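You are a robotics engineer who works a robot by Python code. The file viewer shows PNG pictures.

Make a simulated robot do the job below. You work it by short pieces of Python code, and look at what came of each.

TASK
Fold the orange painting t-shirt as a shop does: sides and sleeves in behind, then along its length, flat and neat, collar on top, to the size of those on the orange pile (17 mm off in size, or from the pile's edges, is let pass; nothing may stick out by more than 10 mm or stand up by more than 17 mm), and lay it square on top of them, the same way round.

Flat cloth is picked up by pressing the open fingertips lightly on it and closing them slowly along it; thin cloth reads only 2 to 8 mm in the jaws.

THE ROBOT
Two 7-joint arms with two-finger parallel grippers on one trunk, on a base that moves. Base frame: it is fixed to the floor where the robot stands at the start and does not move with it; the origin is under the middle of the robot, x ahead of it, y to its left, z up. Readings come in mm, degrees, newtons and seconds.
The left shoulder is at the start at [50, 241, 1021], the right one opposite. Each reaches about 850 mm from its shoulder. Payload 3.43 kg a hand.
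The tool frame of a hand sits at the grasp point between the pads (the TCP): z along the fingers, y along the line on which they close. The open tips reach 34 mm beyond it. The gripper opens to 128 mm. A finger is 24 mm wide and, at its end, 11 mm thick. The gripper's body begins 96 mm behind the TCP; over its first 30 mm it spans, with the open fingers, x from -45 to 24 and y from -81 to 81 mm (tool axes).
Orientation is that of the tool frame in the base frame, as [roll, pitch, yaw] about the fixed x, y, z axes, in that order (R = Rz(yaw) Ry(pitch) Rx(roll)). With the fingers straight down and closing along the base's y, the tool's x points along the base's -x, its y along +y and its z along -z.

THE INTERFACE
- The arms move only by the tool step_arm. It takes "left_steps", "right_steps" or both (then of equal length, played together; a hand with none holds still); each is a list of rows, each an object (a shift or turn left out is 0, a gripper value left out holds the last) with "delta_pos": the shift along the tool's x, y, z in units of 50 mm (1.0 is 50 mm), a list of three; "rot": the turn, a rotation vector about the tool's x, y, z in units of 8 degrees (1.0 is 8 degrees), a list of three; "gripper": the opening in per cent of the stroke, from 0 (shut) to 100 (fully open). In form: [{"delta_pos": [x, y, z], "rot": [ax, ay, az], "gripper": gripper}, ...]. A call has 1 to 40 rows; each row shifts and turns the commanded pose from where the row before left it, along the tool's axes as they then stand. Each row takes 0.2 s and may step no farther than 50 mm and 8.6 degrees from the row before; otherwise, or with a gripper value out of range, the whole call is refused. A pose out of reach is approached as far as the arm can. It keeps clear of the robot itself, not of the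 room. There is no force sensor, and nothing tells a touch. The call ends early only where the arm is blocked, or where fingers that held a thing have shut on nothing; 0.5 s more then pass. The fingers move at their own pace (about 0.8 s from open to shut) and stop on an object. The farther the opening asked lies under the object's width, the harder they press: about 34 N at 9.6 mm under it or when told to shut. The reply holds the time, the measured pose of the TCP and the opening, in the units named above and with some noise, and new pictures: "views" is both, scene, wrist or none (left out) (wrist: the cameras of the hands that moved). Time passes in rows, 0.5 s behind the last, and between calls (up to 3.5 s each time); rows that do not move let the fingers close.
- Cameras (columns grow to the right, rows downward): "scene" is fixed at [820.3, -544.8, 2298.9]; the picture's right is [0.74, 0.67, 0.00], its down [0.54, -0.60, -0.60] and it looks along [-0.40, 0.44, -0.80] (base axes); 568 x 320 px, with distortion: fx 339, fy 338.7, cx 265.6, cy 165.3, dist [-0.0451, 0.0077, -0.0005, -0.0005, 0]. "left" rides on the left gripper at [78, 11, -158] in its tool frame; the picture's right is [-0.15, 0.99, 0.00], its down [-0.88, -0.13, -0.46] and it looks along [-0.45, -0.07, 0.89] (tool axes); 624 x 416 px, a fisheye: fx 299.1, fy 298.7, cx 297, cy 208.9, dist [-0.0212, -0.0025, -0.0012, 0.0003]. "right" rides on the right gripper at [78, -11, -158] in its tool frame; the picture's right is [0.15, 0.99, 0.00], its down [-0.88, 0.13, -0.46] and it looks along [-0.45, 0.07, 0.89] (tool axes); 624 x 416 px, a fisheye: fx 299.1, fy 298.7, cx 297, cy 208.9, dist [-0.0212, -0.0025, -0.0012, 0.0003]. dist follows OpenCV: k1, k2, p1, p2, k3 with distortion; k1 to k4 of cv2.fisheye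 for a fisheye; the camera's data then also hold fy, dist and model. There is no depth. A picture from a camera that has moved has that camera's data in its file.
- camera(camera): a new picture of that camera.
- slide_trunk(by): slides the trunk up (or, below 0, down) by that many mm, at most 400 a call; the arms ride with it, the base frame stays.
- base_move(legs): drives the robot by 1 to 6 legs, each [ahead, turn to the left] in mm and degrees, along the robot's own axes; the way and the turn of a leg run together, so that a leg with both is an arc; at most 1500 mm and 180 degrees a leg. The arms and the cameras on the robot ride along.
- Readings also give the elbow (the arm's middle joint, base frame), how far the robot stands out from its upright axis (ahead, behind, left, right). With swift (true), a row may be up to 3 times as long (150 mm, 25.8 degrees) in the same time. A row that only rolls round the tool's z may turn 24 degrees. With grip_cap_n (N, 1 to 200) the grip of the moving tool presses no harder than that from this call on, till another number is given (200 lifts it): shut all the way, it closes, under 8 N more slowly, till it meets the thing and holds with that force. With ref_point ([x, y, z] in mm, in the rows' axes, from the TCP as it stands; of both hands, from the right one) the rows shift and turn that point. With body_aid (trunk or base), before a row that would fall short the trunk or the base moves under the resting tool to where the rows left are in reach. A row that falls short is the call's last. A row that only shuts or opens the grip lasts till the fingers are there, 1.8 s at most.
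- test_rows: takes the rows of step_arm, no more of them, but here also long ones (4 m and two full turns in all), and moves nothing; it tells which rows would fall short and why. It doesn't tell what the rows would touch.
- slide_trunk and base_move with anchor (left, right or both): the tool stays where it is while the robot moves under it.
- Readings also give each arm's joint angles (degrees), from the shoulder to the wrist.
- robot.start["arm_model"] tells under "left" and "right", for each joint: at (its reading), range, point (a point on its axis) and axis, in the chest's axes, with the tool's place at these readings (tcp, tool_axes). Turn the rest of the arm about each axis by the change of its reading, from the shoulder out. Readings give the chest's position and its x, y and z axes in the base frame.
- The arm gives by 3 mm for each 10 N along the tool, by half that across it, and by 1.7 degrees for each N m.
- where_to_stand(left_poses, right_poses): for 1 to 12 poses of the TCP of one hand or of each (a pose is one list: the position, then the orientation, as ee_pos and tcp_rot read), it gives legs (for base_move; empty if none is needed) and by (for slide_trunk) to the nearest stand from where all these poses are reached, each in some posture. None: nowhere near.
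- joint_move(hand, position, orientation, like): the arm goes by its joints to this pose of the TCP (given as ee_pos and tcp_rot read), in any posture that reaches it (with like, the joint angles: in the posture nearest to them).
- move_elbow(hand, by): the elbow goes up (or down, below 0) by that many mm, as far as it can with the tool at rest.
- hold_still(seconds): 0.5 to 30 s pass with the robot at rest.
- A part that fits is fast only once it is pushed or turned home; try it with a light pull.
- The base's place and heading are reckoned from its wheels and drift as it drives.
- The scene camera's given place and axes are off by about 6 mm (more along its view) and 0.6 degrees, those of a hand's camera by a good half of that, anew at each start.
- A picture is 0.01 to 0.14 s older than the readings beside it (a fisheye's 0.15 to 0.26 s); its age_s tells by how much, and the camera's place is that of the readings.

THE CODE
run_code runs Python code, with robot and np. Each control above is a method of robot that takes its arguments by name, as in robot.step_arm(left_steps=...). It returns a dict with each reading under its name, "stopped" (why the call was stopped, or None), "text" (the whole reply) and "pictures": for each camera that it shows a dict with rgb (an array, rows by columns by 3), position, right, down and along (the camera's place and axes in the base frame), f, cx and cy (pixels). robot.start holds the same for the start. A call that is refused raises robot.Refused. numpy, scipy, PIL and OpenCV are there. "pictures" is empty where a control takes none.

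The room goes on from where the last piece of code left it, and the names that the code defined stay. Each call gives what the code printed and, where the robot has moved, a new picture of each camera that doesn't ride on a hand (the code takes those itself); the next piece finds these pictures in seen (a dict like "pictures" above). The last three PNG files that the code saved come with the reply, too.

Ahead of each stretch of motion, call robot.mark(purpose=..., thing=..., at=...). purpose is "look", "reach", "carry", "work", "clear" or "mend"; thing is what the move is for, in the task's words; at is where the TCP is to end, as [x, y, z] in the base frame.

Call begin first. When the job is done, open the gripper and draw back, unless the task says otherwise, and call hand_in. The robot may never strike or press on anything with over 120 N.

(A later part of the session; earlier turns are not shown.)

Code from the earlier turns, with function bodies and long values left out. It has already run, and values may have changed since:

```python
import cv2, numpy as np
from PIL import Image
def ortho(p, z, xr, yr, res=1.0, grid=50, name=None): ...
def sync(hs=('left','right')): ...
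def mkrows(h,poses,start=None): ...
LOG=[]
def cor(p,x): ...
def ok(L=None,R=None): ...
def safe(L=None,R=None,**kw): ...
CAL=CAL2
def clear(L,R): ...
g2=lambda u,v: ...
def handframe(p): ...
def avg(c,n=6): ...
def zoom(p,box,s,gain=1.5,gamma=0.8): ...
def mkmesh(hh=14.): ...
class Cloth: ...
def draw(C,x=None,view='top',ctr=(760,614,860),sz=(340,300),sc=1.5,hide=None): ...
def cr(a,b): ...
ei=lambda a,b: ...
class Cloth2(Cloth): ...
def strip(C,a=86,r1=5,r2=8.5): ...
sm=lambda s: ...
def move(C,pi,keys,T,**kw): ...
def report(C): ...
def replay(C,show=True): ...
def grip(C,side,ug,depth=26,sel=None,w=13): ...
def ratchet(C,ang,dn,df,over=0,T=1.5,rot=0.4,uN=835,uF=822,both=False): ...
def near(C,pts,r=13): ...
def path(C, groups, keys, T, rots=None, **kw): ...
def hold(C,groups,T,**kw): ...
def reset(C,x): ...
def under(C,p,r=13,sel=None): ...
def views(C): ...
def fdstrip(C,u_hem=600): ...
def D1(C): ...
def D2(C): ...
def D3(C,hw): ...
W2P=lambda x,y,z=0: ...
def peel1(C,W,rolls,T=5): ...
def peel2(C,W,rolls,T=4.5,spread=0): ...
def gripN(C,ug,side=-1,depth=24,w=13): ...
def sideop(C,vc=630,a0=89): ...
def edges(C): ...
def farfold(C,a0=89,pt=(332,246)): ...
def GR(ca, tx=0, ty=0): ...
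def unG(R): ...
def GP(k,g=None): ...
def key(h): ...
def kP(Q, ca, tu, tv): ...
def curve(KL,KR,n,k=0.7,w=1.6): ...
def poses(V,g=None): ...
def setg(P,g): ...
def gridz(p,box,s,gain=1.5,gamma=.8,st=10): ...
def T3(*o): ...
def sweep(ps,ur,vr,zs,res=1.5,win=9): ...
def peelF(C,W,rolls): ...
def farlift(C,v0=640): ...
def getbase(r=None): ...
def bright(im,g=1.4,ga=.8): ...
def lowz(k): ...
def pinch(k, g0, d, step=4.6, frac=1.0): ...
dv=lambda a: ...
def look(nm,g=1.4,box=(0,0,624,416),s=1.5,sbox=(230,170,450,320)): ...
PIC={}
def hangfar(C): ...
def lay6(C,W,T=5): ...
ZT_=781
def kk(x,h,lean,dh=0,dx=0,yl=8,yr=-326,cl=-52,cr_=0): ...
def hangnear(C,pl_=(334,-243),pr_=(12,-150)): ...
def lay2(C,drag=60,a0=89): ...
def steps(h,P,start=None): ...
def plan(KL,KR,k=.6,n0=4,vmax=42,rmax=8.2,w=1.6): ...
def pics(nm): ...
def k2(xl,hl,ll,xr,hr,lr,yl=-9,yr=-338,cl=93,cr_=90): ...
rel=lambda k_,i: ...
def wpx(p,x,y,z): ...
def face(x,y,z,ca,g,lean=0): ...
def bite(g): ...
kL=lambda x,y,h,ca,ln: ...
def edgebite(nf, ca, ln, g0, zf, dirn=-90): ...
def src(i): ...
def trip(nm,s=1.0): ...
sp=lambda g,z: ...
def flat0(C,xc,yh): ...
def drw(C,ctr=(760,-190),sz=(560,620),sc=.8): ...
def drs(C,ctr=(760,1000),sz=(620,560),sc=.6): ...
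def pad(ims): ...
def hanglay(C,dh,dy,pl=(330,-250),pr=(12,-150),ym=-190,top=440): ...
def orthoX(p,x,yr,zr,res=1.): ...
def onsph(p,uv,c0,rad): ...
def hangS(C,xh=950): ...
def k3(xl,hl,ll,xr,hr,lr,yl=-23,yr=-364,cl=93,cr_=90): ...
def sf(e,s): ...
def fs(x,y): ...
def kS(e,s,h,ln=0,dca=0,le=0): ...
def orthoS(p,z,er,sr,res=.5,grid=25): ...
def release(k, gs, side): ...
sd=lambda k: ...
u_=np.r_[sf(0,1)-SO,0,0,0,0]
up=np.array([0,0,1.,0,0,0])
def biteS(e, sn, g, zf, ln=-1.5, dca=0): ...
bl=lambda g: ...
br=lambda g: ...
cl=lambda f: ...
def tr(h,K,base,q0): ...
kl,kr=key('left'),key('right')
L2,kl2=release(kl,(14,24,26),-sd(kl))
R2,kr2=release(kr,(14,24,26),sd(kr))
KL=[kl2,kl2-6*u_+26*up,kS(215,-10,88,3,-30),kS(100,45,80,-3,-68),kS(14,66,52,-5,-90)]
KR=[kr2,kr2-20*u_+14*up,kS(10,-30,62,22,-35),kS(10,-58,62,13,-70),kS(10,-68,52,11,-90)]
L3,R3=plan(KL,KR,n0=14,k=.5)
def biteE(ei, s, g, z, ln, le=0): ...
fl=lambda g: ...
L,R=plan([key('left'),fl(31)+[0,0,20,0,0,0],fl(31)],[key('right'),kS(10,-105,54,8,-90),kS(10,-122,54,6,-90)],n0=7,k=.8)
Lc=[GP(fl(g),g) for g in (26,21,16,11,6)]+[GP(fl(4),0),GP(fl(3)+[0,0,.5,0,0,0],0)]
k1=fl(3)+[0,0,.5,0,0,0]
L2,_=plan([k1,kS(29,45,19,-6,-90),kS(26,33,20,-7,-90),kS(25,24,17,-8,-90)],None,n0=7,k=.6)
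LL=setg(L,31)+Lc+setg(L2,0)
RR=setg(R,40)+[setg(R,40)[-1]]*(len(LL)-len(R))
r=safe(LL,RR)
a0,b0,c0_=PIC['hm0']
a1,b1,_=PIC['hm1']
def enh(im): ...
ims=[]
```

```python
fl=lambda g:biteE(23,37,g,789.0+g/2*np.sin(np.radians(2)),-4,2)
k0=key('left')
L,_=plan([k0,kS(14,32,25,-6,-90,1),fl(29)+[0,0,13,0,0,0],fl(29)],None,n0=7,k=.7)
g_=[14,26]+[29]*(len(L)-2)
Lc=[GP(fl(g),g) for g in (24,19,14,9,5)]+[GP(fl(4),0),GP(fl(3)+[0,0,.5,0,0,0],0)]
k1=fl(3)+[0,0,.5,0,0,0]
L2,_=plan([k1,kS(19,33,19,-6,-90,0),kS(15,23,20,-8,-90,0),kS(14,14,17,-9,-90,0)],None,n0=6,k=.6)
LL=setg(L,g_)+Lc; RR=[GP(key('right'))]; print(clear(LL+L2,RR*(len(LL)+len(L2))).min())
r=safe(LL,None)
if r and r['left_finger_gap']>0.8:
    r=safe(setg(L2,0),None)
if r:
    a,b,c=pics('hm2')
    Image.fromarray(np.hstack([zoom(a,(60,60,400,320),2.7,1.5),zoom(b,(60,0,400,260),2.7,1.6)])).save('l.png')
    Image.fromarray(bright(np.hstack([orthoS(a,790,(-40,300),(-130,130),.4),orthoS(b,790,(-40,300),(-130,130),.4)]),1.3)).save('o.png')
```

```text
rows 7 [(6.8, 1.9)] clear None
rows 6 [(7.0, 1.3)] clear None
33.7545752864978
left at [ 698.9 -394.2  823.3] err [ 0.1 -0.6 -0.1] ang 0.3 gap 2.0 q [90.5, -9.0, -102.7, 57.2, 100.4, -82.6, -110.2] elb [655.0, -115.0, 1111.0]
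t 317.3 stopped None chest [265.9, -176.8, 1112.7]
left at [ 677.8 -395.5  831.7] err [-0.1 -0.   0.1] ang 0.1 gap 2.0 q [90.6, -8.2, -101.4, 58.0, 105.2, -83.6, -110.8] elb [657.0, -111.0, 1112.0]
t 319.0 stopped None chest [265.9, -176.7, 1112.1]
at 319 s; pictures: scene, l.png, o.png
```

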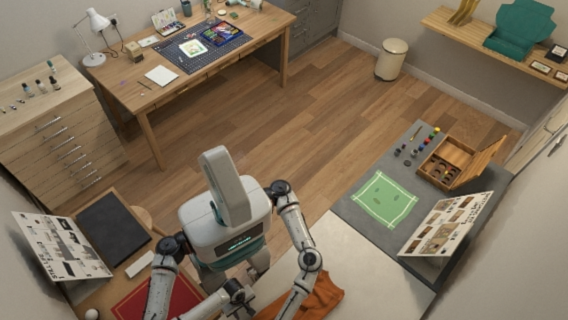

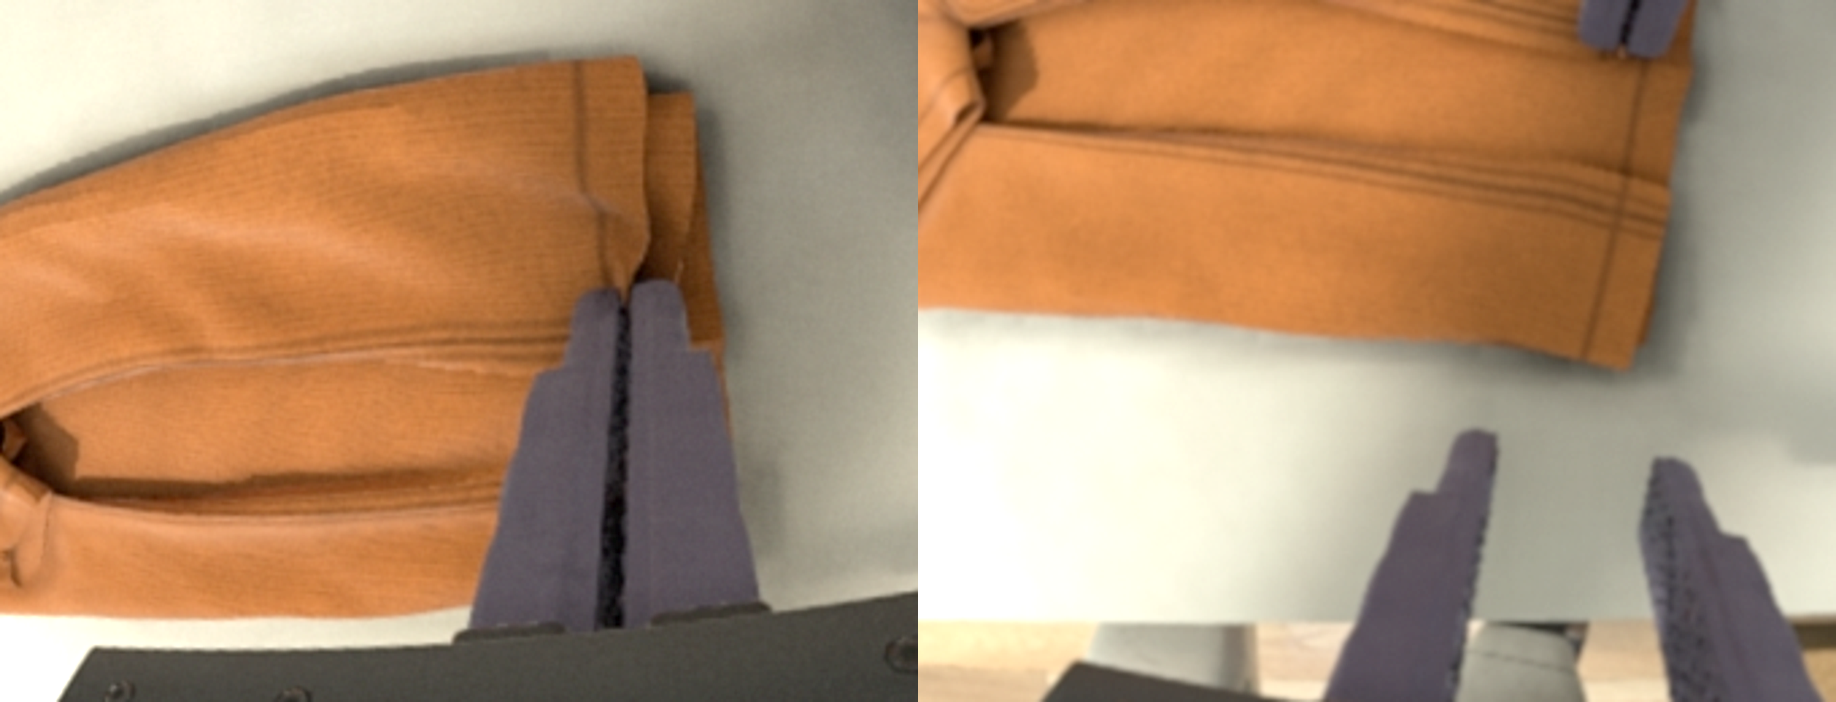

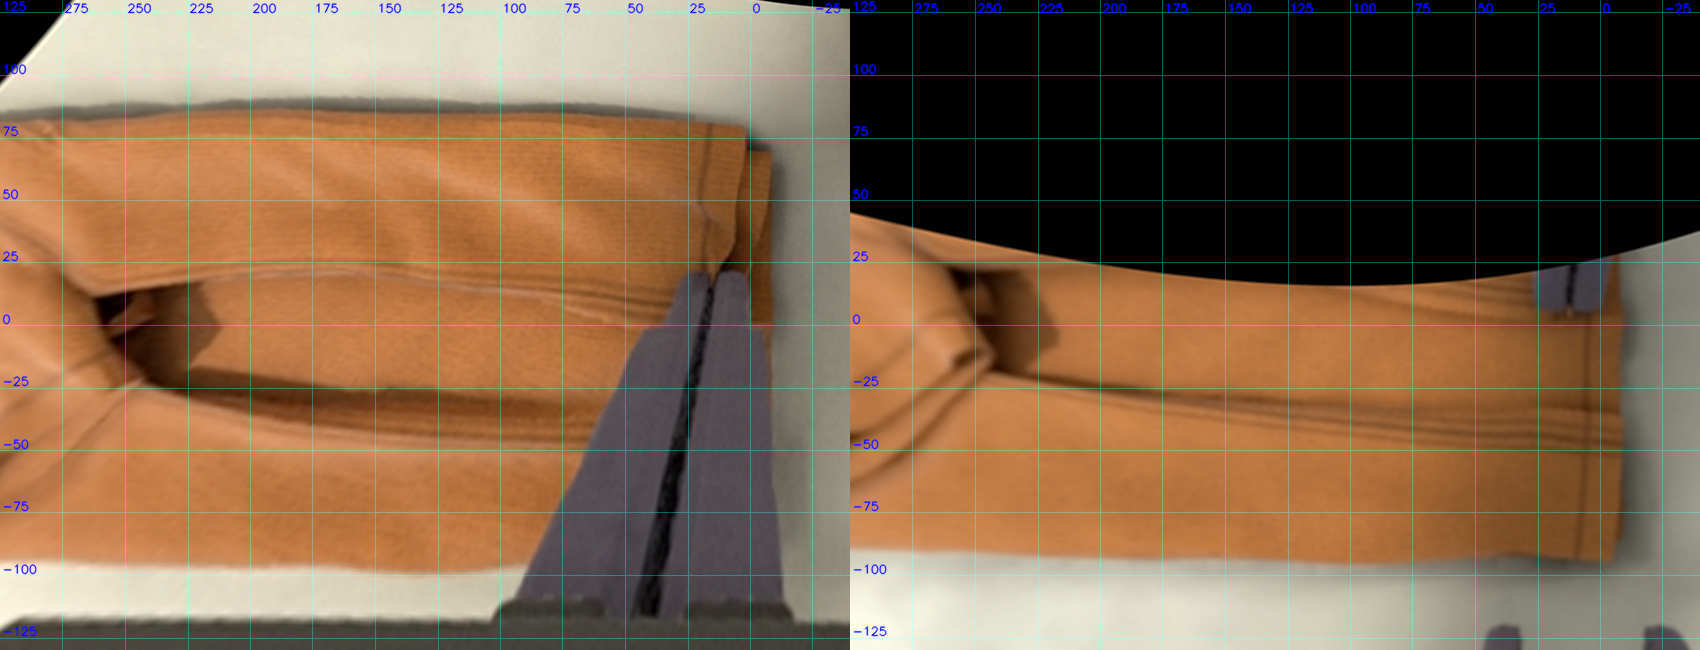

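```python
k0=key('left')
def hb(s,ln,ei,le=4,z0=781.3):
    return lambda g:biteE(ei,s,g,z0+12*abs(np.sin(np.radians(ln)))+(11+g/2)*np.sin(np.radians(le)),ln,le)
hl=hb(58,-7,20); hr=hb(-69,10,19)
La=[GP(kS(14,14,13,-9,-90))]+[GP(kS(15.5-g/2,14,13,-9,-90),g) for g in (12,22,30)]
ka=kS(0.5,14,13,-9,-90)
L,R=plan([ka,ka+[0,0,18,0,0,0],hl(35)+[0,0,30,0,0,0],hl(35)],[key('right'),kS(6,-104,50,8,-90,2),hr(35)+[0,0,30,0,0,0],hr(35)],n0=10,k=.8)
Ra=[GP(key('right'),g) for g in (38,35,35,35)]
cl=lambda f:[GP(f(g),g) for g in (30,25,20,15,10,6)]+[GP(f(4),0),GP(f(3)+[0,0,.5,0,0,0],0)]
L2,R2=plan([hl(3)+[0,0,.5,0,0,0],kS(20,58,20,-7,-90,2),kS(26,58,50,-7,-90,0)],[hr(3)+[0,0,.5,0,0,0],kS(19,-69,20,10,-90,2),kS(25,-69,50,10,-90,0)],n0=5,k=.6)
LL=La+setg(L,35)+cl(hl)+setg(L2,0); RR=Ra+setg(R,35)+cl(hr)+setg(R2,0); print(len(LL),clear(LL,RR).round())
robot.mark(purpose='reach',thing='hem corners of the orange t-shirt',at=[719.,-400.,817.])
r=safe(LL,RR) if clear(LL,RR).min()>10 else None
if r:
    a,b,c=pics('hm3')
    Image.fromarray(np.hstack([zoom(a,(20,60,400,320),2.4,1.6),zoom(b,(20,0,400,260),2.4,1.7)])).save('l.png')
```

```text
rows 10 [(18.6, 1.9), (13.7, 1.2)] clear 18
rows 5 [(12.7, 1.2), (12.6, 1.2)] clear 27
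27 [34. 35. 35. 36. 33. 28. 20. 18. 23. 27. 27. 27. 27. 28. 28. 28. 28. 28. 28. 28. 28. 28. 28. 27. 27. 27. 27.]
left hand would fall short: row 10, 12, 13 (row 10: the arm would meet the robot's body; short by 10.0 mm and 1.0 degrees; another posture of the arm reaches the last pose; with body_aid the robot looks for a place from which the rows are in reach)
NOT RUN
at 319 s; pictures: scene
```

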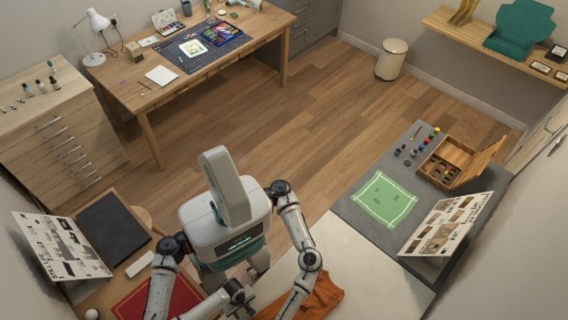

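```python
def hembite(lnl,lel,sl,eil=20,lnr=11):
    hl=hb(sl,lnl,eil,lel,781.0); hr=hb(-69,lnr,19)
    L,R=plan([ka,ka+[0,0,18,0,0,0],hl(34)+[0,0,30,0,0,0],hl(34)],[key('right'),kS(6,-104,50,8,-90,2),hr(35)+[0,0,30,0,0,0],hr(35)],n0=10,k=.8)
    L2,R2=plan([hl(3)+[0,0,.5,0,0,0],kS(21,sl,20,lnl,-90,0),kS(27,sl,50,lnl,-90,0)],[hr(3)+[0,0,.5,0,0,0],kS(20,-69,20,lnr,-90,2),kS(26,-69,50,lnr,-90,0)],n0=5,k=.6)
    LL=La+setg(L,34)+cl(hl)+setg(L2,0); RR=Ra+setg(R,35)+cl(hr)+setg(R2,0); print(lnl,lel,sl,'clear',clear(LL,RR).min().round()); return LL,RR
for v in ((-7,2,58),(-7,0,58),(-5,2,58),(-5,0,58),(-3,2,58),(-7,-2,58)):
    LL,RR=hembite(*v); print(ok(LL,RR))
```

```text
rows 10 [(18.8, 1.2), (13.7, 1.4)] clear 19
rows 5 [(12.8, 1.0), (12.6, 1.1)] clear 31
-7 2 58 clear 19.0
left hand would fall short: row 12 (row 12: the arm would meet the robot's body; short by 11.0 mm and 0.0 degrees; another posture of the arm reaches the last pose; with body_aid the robot looks for a place from which the rows are in reach)
False
rows 10 [(19.0, 0.9), (13.8, 1.4)] clear 19
rows 5 [(12.9, 0.0), (12.6, 1.2)] clear 31
-7 0 58 clear 19.0
True
rows 10 [(18.1, 1.9), (13.5, 1.4)] clear 18
rows 5 [(13.0, 1.0), (12.6, 1.1)] clear 24
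-5 2 58 clear 18.0
True
rows 10 [(18.2, 1.7), (13.6, 1.4)] clear 18
rows 5 [(13.0, 0.0), (12.6, 1.2)] clear 24
-5 0 58 clear 18.0
True
rows 10 [(17.2, 2.7), (13.2, 1.3)] clear 16
rows 5 [(13.1, 1.0), (12.6, 1.1)] clear 17
-3 2 58 clear 16.0
True
rows 10 [(18.9, 1.2), (13.7, 1.4)] clear 19
rows 5 [(13.1, 1.0), (12.6, 1.1)] clear 31
-7 -2 58 clear 19.0
True
at 319 s; pictures: scene
```

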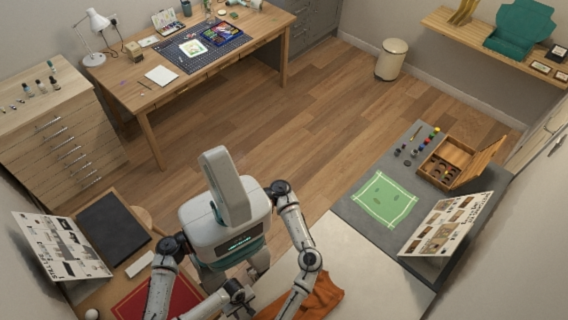

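```python
LL,RR=hembite(-5,2,58)
r=safe(LL,RR)
if r:
    a,b,c=pics('hm3')
    Image.fromarray(np.hstack([zoom(a,(20,60,400,320),2.4,1.6),zoom(b,(20,0,400,260),2.4,1.7)])).save('l.png')
```

```text
rows 10 [(18.1, 1.9), (13.5, 1.4)] clear 18
rows 5 [(13.0, 1.0), (12.6, 1.1)] clear 24
-5 2 58 clear 18.0
left at [ 721.3 -391.8  865. ] err [-0.  -0.1  0.1] ang 0.2 gap 4.1 q [93.7, -7.8, -99.6, 53.1, 103.8, -86.5, -115.5] elb [657.0, -109.0, 1127.0]
right at [ 588.7 -363.5  865.2] err [ 0.8 -0.1  0.8] ang 0.3 gap 7.1 q [96.9, 31.3, -99.7, 126.6, -99.8, 81.5, 91.4] elb [461.0, -641.0, 1140.0]
t 324.8 stopped None chest [266.0, -176.8, 1110.7]
at 325 s; pictures: scene, l.png
```

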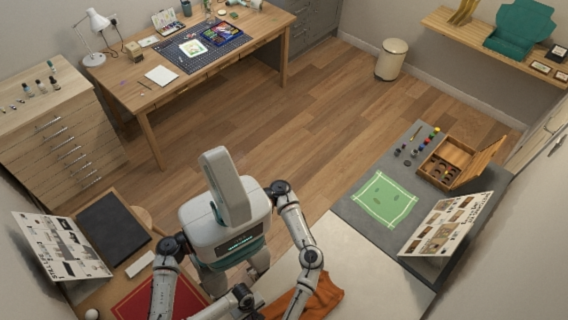

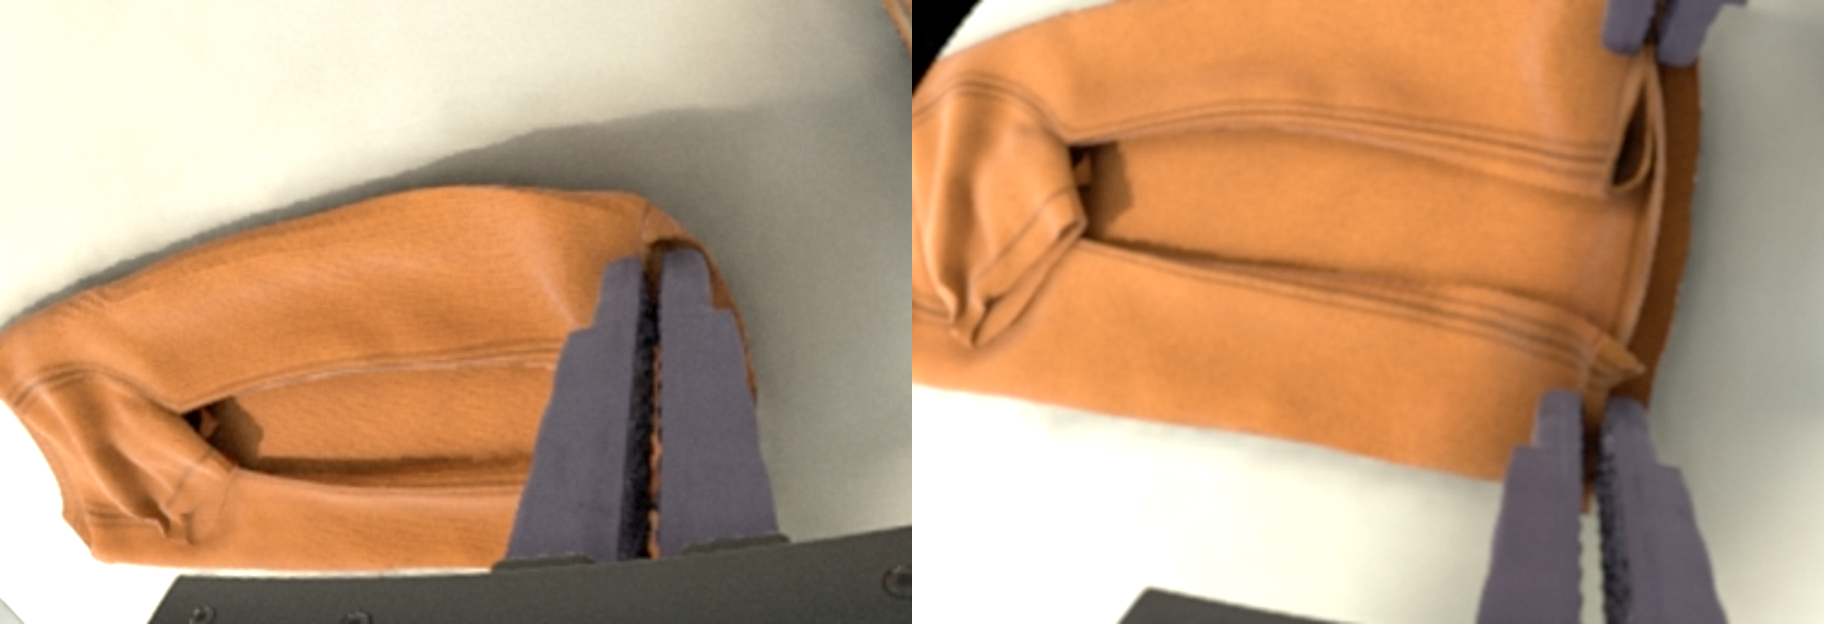

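```python
W=[(33,115,-4),(44,172,-8),(100,172,-8),(172,140,-6),(220,88,-3),(236,56,-1)]
KL=[key('left')]+[kS(e,58,h,-6,-90,le) for e,h,le in W]; KR=[key('right')]+[kS(e,-69,h,10,-90,le) for e,h,le in W]
L,R=plan(KL,KR,n0=21,k=.5)
robot.mark(purpose='work',thing='orange t-shirt, folded along its length',at=[770.,-170.,850.])
r=safe(L,R)
if r:
    a,b,c=pics('hm4')
    Image.fromarray(np.hstack([zoom(a,(100,40,560,330),2,1.5),zoom(b,(100,0,560,290),2,1.6)])).save('l.png')
    Image.fromarray(bright(np.hstack([orthoS(a,792,(20,360),(-130,130),.55),orthoS(b,792,(20,360),(-130,130),.55),orthoS(c,792,(20,360),(-130,130),.55)]),1.3)).save('o.png')
```

```text
rows 21 [(26.9, 1.7), (26.9, 1.7)] clear 24
left at [ 767.1 -187.3  870.5] err [ 0.2 -0.2 -0.3] ang 0.2 gap 3.7 q [96.1, 30.6, -99.9, 87.9, 101.5, -85.4, -119.3] elb [690.0, 92.0, 1138.0]
right at [ 634.4 -157.9  871.6] err [ 0.8 -0.1  1.1] ang 0.1 gap 4.4 q [99.3, -10.4, -98.8, 93.3, -91.3, 81.6, 99.2] elb [550.0, -437.0, 1158.0]
t 329.5 stopped None chest [265.9, -176.8, 1111.8]
at 330 s; pictures: scene, l.png, o.png
```

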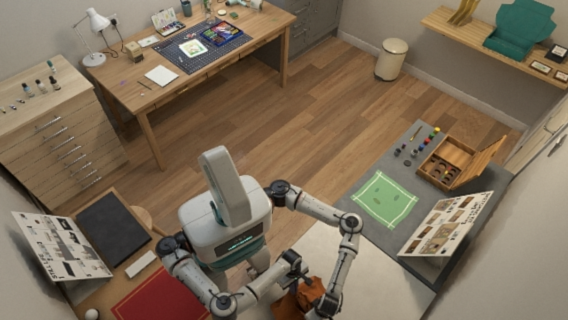

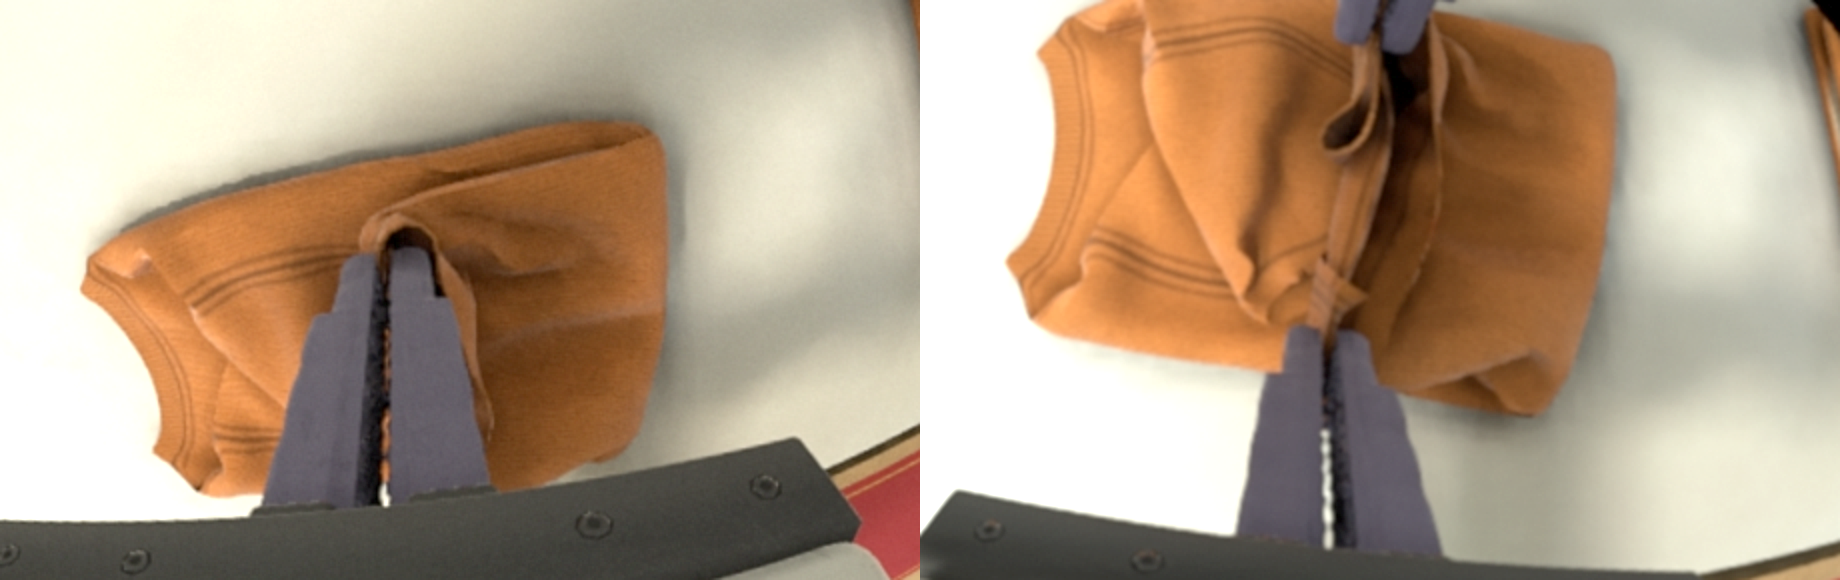

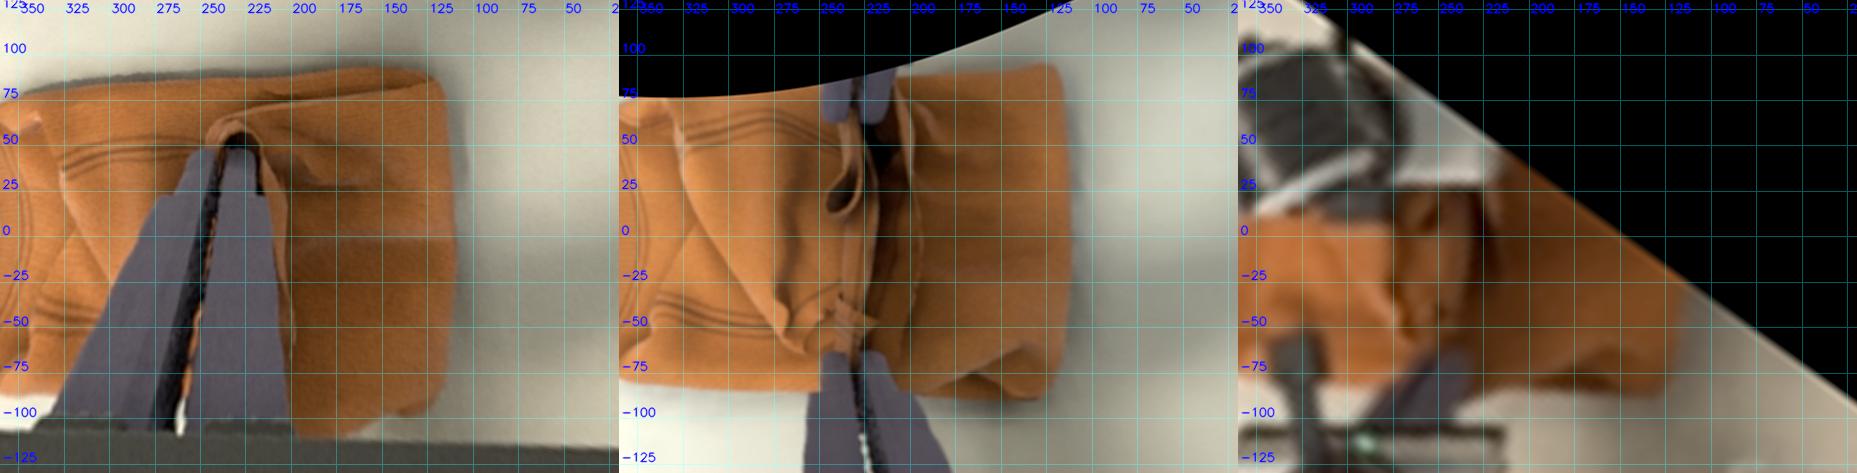

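```python
r=robot.base_move(legs=[[0,15]],anchor='both'); LAST=r; print(r['stopped'],r['left_finger_gap'],r['right_finger_gap']); base=getbase(); print(base)
k_l,k_r=key('left'),key('right'); sync(); print(key('left')-k_l,key('right')-k_r)
a,b,c=pics('hm5')
Image.fromarray(bright(np.hstack([orthoS(a,788,(80,420),(-130,130),.4),orthoS(b,788,(80,420),(-130,130),.4)]),1.3)).save('o.png')
Image.fromarray(bright(orthoS(c,790,(80,420),(-130,130),.4),1.3)).save('s.png')
```

```text
None 3.7 4.4
(265.9, -176.8, -2.1090086349042765)
[-0.4  0.5  0.3  0.3  0.   0.1] [ 0.5  0.3  0.9  0.3 -0.2  0. ]
at 333 s; pictures: scene, o.png, s.png
```

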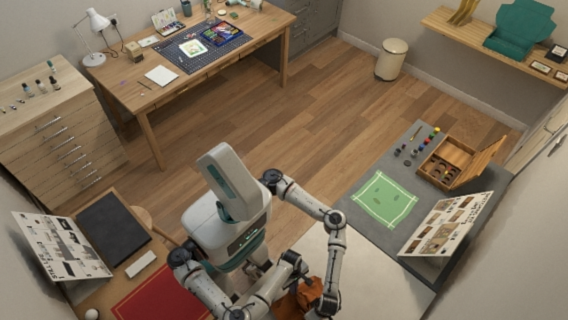

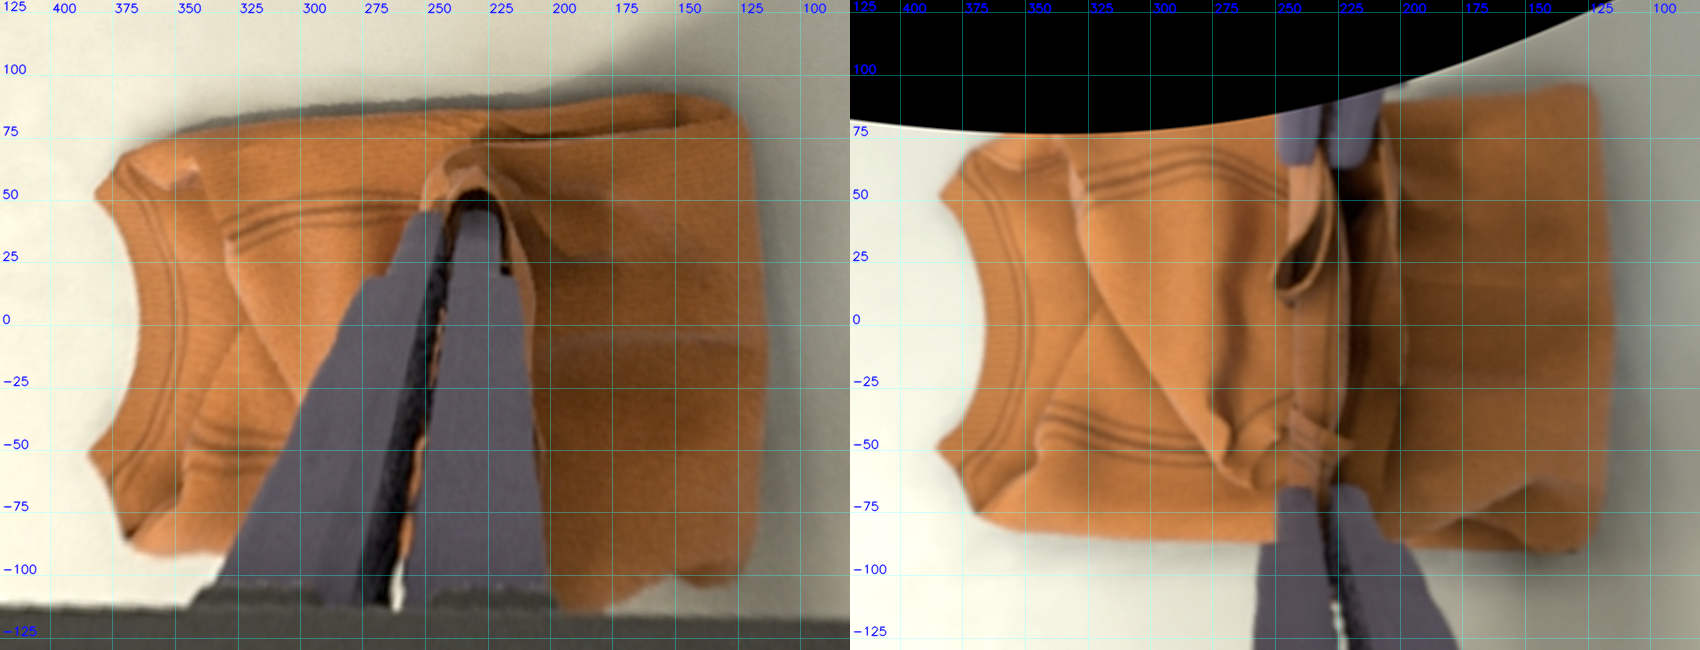

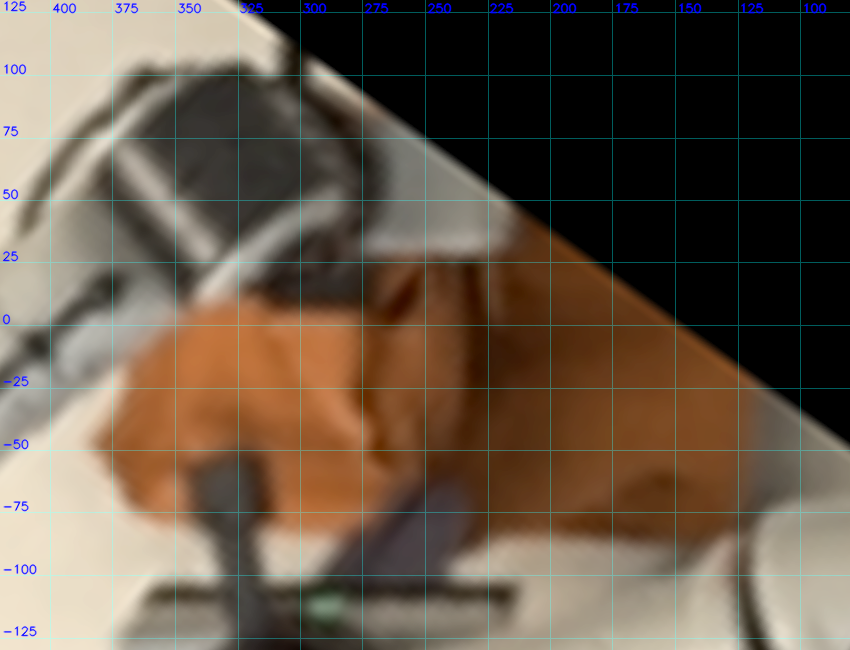

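```python
W=[(262,80,-3),(304,77,-6),(331,52,-9),(340,30,-10)]
KL=[key('left')]+[kS(e,59,h,-6,-90,le*1.6) for e,h,le in W]; KR=[key('right')]+[kS(e,-67,h,11,-90,le*.4) for e,h,le in W]
L,R=plan(KL,KR,n0=10,k=.6)
r=safe(L,R)
if r:
    a,b,c=pics('hm6')
    Image.fromarray(np.hstack([zoom(a,(160,40,560,330),2.3,1.5),zoom(b,(160,0,560,290),2.3,1.6)])).save('l.png')
    Image.fromarray(bright(np.hstack([orthoS(a,795,(120,420),(-130,130),.48),orthoS(b,795,(120,420),(-130,130),.48),orthoS(c,795,(120,420),(-130,130),.48)]),1.3)).save('o.png')
```

```text
rows 10 [(20.5, 2.3), (19.6, 0.6)] clear 24
left at [792.5 -76.5 843.1] err [ 0.4  0.7 -0.4] ang 0.3 gap 3.7 q [87.5, 29.0, -93.9, 73.4, 106.1, -80.6, -148.2] elb [610.0, 185.0, 1098.0]
right at [657.8 -54.6 844. ] err [ 0.1  0.3 -0.3] ang 0.5 gap 4.4 q [96.2, -16.3, -102.6, 78.3, -91.0, 83.4, 104.9] elb [601.0, -324.0, 1139.0]
t 335.4 stopped None chest [265.9, -176.6, 1111.2]
at 336 s; pictures: scene, l.png, o.png
```

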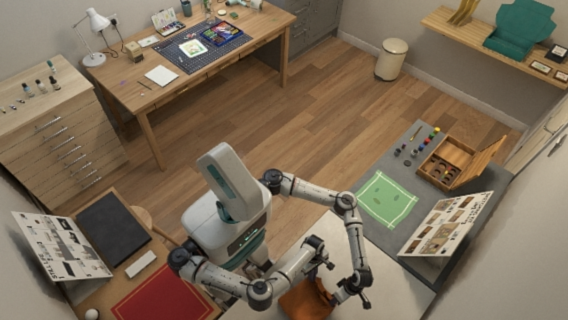

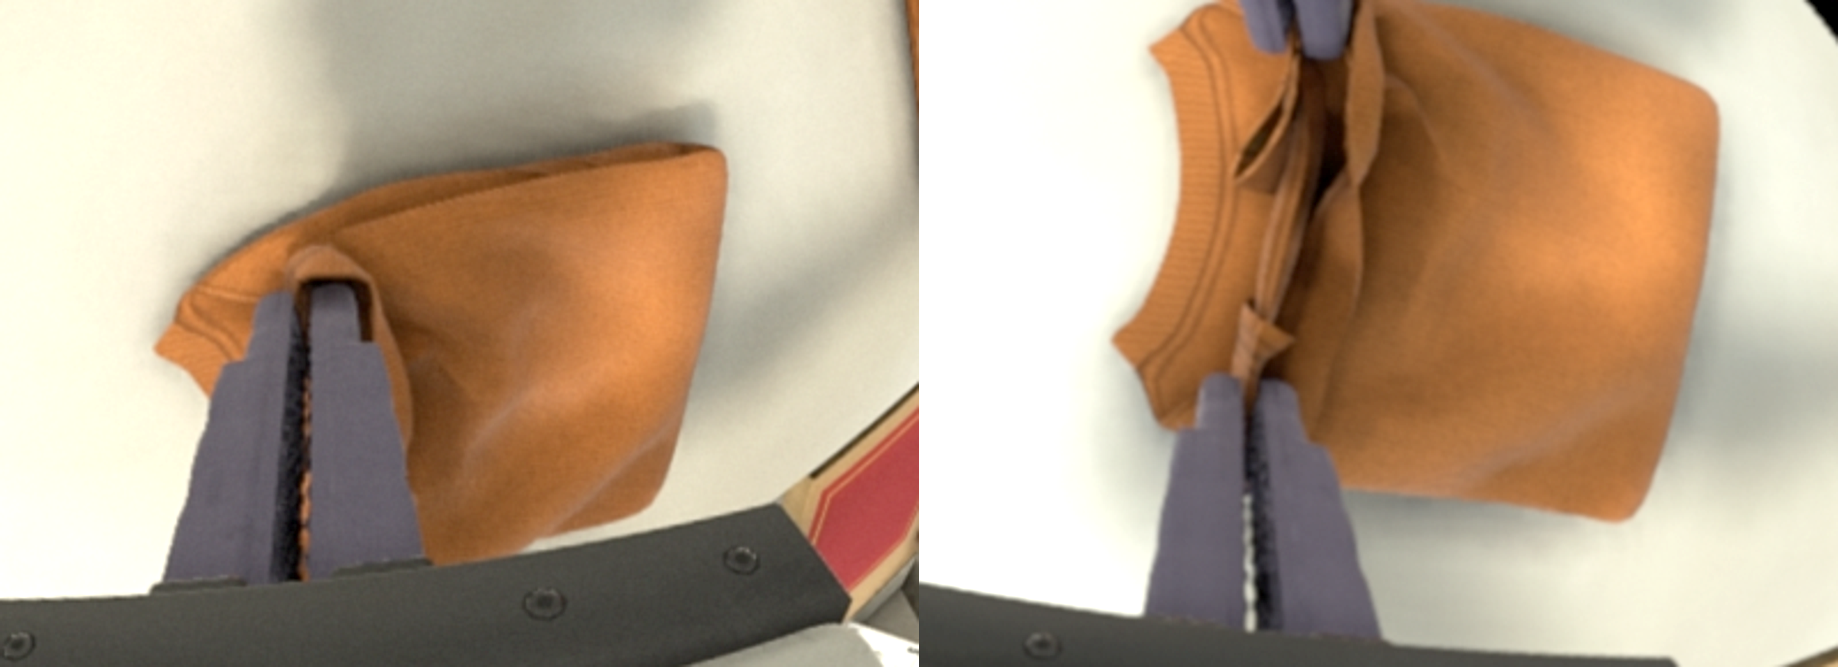

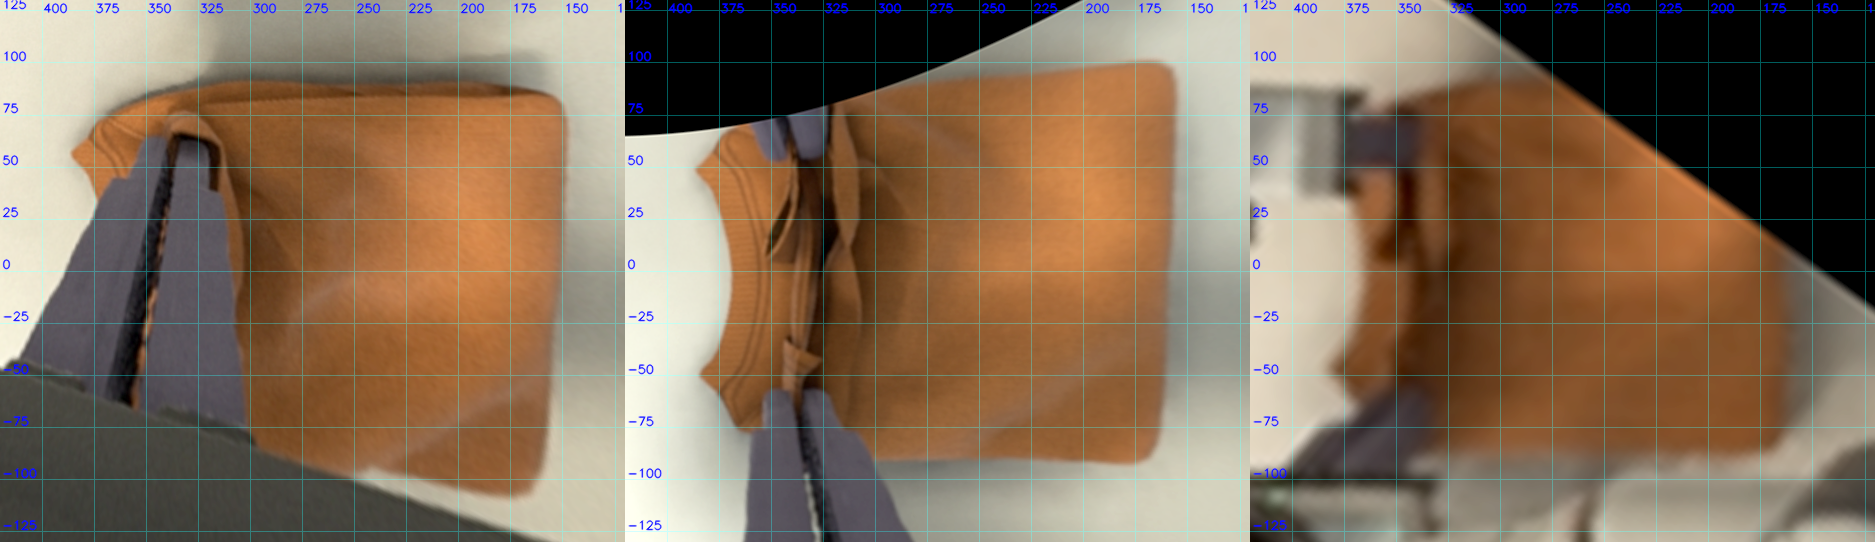

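```python
def relE(s,ln,le0,le1,ee=338):
    K=[(ee+2,29,le0,4),(ee+6,28,le0*.8,12),(ee+11,27,le0*.6,22),(ee+17,26,le0*.3+le1*.2,24),(ee+26,25,le1*.6,24),(ee+35,25,le1*.9,24),(ee+41,30,le1,24),(ee+40,46,le1,26),(ee+32,62,le1,30),(ee+22,70,le1,34)]
    return [GP(kS(e,s,h,ln,-90,le),g) for e,h,le,g in K[1:]]
L=relE(59,-6,-16,4); R=relE(-67,11,-4,10); print(clear(L,R).round(),steps('left',L),steps('right',R))
robot.mark(purpose='clear',thing='hem of the orange t-shirt',at=[790.,-68.,885.])
r=safe(L,R)
if r:
    a,b,c=pics('hm7')
    Image.fromarray(np.hstack([zoom(a,(160,40,560,330),2.3,1.5),zoom(b,(160,0,560,290),2.3,1.6)])).save('l.png')
    Image.fromarray(bright(np.hstack([orthoS(a,800,(120,420),(-130,130),.48),orthoS(b,800,(120,420),(-130,130),.48),orthoS(c,800,(120,420),(-130,130),.48)]),1.3)).save('o.png')
```

```text
[29. 27. 27. 26. 27. 27. 27. 27. 27.] (17.9, 6.4) (17.9, 5.2)
left at [793.3 -68.6 884.8] err [-0.6  0.5  0.1] ang 0.2 gap 34.0 q [97.1, 20.6, -100.2, 73.9, 99.5, -91.5, -137.9] elb [623.0, 142.0, 1145.0]
right at [660.5 -42.6 884.2] err [0.2 0.8 0.3] ang 0.2 gap 34.3 q [98.7, -7.4, -97.7, 90.3, -95.3, 75.0, 109.8] elb [611.0, -371.0, 1155.0]
t 338.1 stopped None chest [265.9, -176.6, 1111.4]
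at 338 s; pictures: scene, l.png, o.png
```

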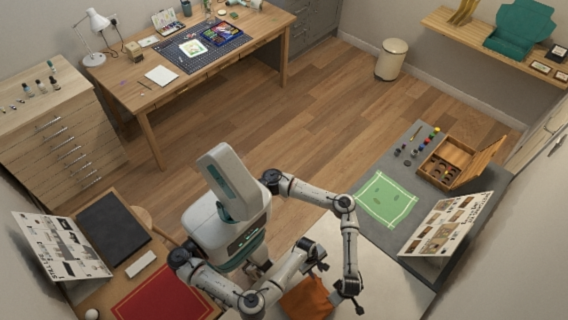

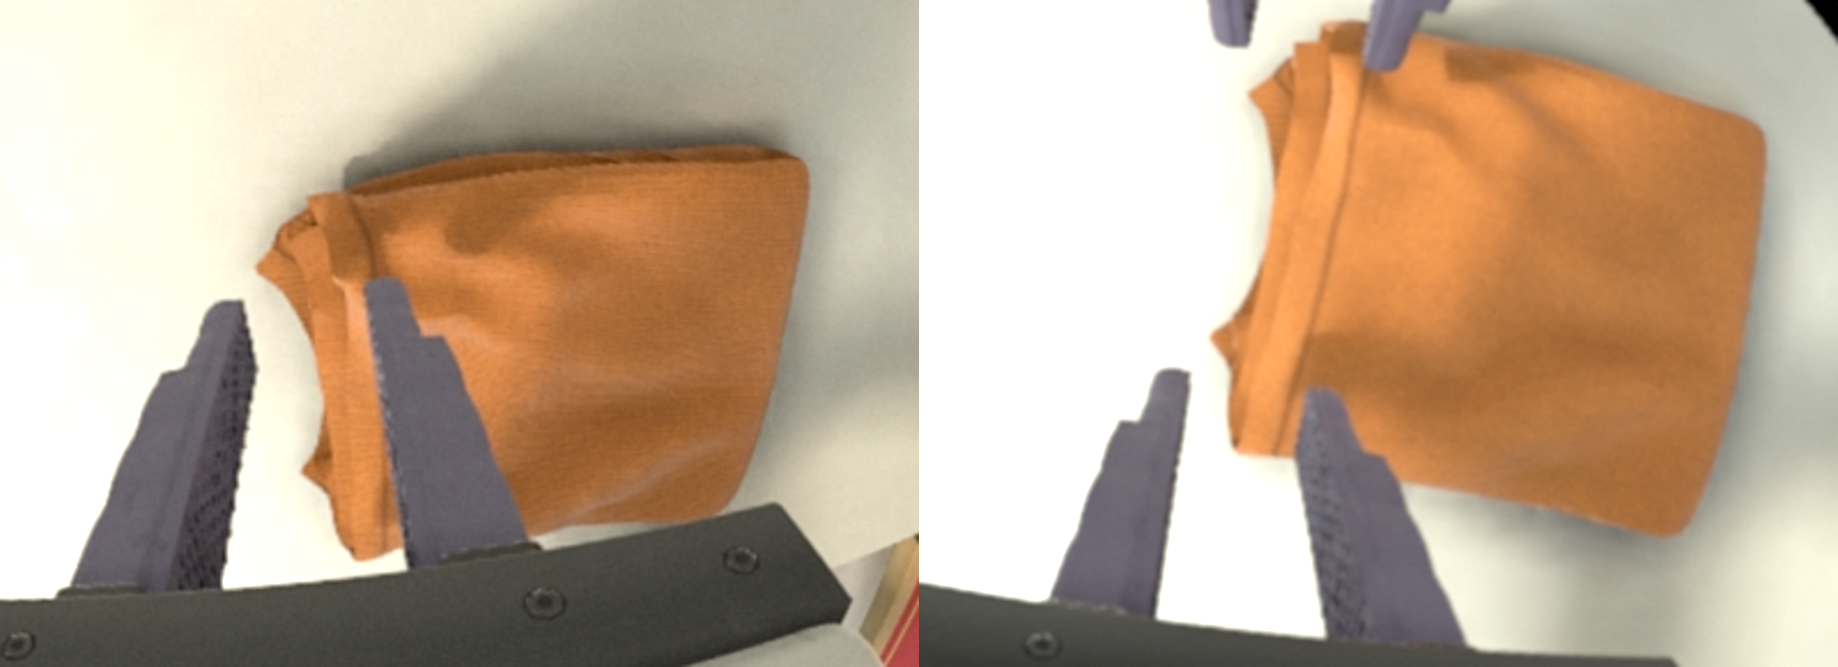

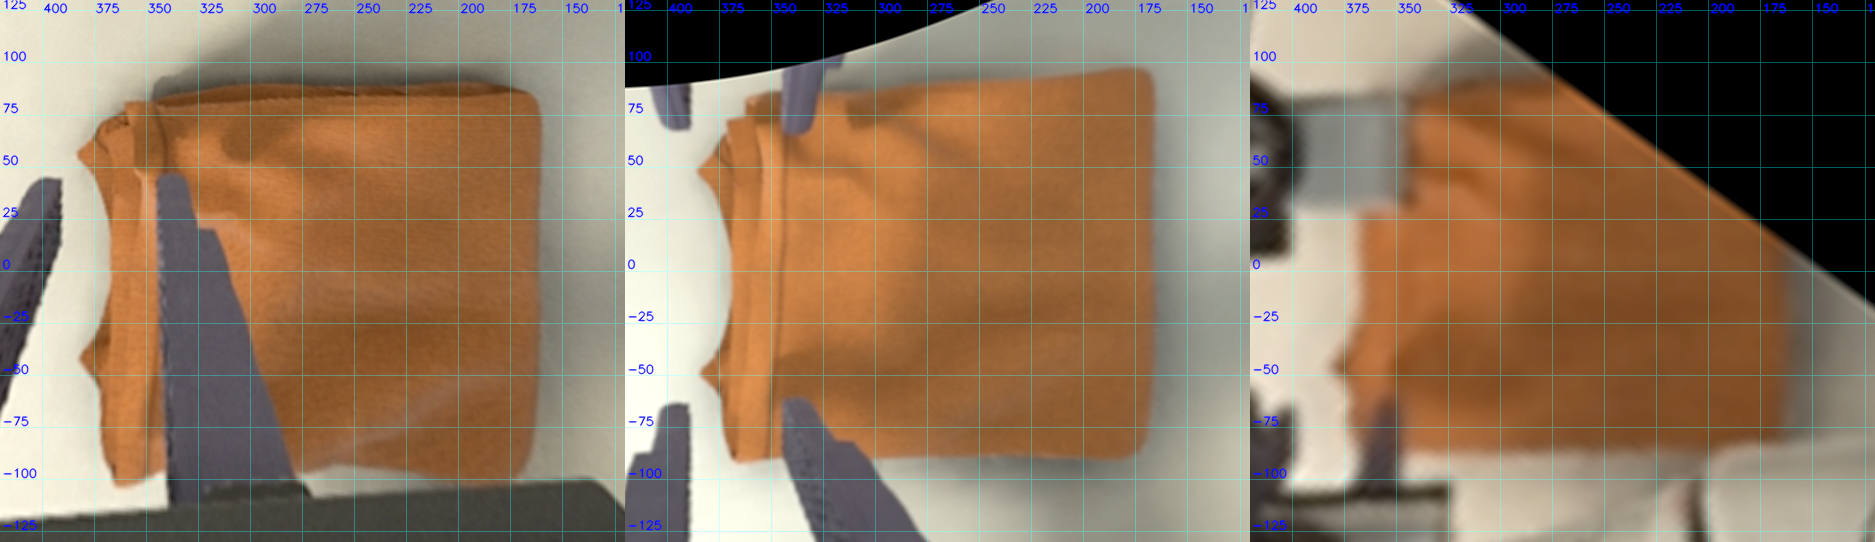

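```python
for le,ln in ((-16,9),(-12,9),(-8,9),(-16,18),(-12,18)):
    _,R=plan(None,[key('right'),kS(366,-68,40,ln,-90,le),kS(365,-68,7,ln,-90,le)],n0=6)
    print(le,ln,robot.test_rows(right_steps=mkrows('right',R))['text'][:420])
print({k:v for k,v in LAST.items() if 'stand' in k or 'out' in k})
```

```text
rows 7 [(17.0, 7.5)] clear None
-16 9 right hand would fall short: row 3, 4, 5, 6, 7 (row 3: the arm would meet the robot's body; short by 9.0 mm and 7.0 degrees; no clear posture reaches the last pose from here; it does with the tool turned by [29.0, -6.0, 5.0] degrees about the base axes; with body_aid the robot looks for a place from which the rows are in reach)
rows 6 [(18.1, 7.8)] clear None
-12 9 right hand would fall short: row 3, 4, 5, 6 (row 3: the arm would meet the robot's body; short by 13.0 mm and 7.0 degrees; no clear posture reaches the last pose from here; it does with the tool turned by [15.0, -3.0, 2.0] degrees about the base axes; with body_aid the robot looks for a place from which the rows are in reach)
rows 6 [(17.1, 6.6)] clear None
-8 9 right hand would fall short: row 3, 4, 6 (row 3: the arm would meet the robot's body; short by 13.0 mm and 5.0 degrees; no clear posture reaches the last pose from here; it does with the tool turned by [15.0, -3.0, 2.0] degrees about the base axes; with body_aid the robot looks for a place from which the rows are in reach)
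rows 7 [(17.2, 7.7)] clear None
-16 18 right hand would fall short: row 3, 4, 5, 6, 7 (row 3: the arm would meet the robot's body; short by 10.0 mm and 8.0 degrees; no clear posture reaches the last pose from here; it does with the tool turned by [28.0, -5.0, 9.0] degrees about the base axes; with body_aid the robot looks for a place from which the rows are in reach)
rows 6 [(18.3, 8.1)] clear None
-12 18 right hand would fall short: row 2, 3, 4, 5, 6 (row 2: the arm would meet the robot's body; short by 4.0 mm and 3.0 degrees; no clear posture reaches the last pose from here; it does with the tool turned by [14.0, -3.0, 5.0] degrees about the base axes; with body_aid the robot looks for a place from which the rows are in reach)
{"left joints allow a turn about the tool's z of": [30.0, -320.0], "right joints allow a turn about the tool's z of": [60.0, -280.0], 'stands out': [640.0, 280.0, 400.0, 300.0]}
at 338 s; pictures: scene
```

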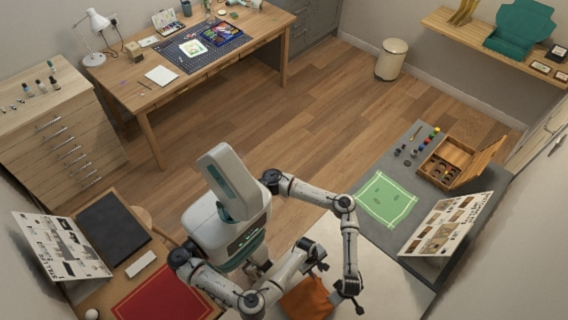

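```python
print(robot.start.get('stands out'))
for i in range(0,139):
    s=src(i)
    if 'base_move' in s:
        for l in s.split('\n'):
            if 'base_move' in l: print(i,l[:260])
print(set(tuple(r_['stands out']) for r_ in LOG if 'stands out' in r_ and r_['stands out'][2]<330 and r_['stands out'][3]<330))
c=cor(avg('scene',6),CAL['scene'])
Image.fromarray(np.hstack([bright(ortho(c,z_,(-250,650),(-800,350),1.5,100),1.3) for z_ in (150,740)])).save('o.png')
Image.fromarray(zoom(c,(90,170,330,320),6,1.4)).save('s.png')
```

```text
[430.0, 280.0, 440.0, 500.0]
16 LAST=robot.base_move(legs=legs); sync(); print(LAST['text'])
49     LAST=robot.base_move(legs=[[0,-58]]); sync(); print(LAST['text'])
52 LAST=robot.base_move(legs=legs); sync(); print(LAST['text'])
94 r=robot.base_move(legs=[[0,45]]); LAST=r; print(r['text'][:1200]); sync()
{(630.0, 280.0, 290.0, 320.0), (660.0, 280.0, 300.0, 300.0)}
at 338 s; pictures: o.png, s.png
```

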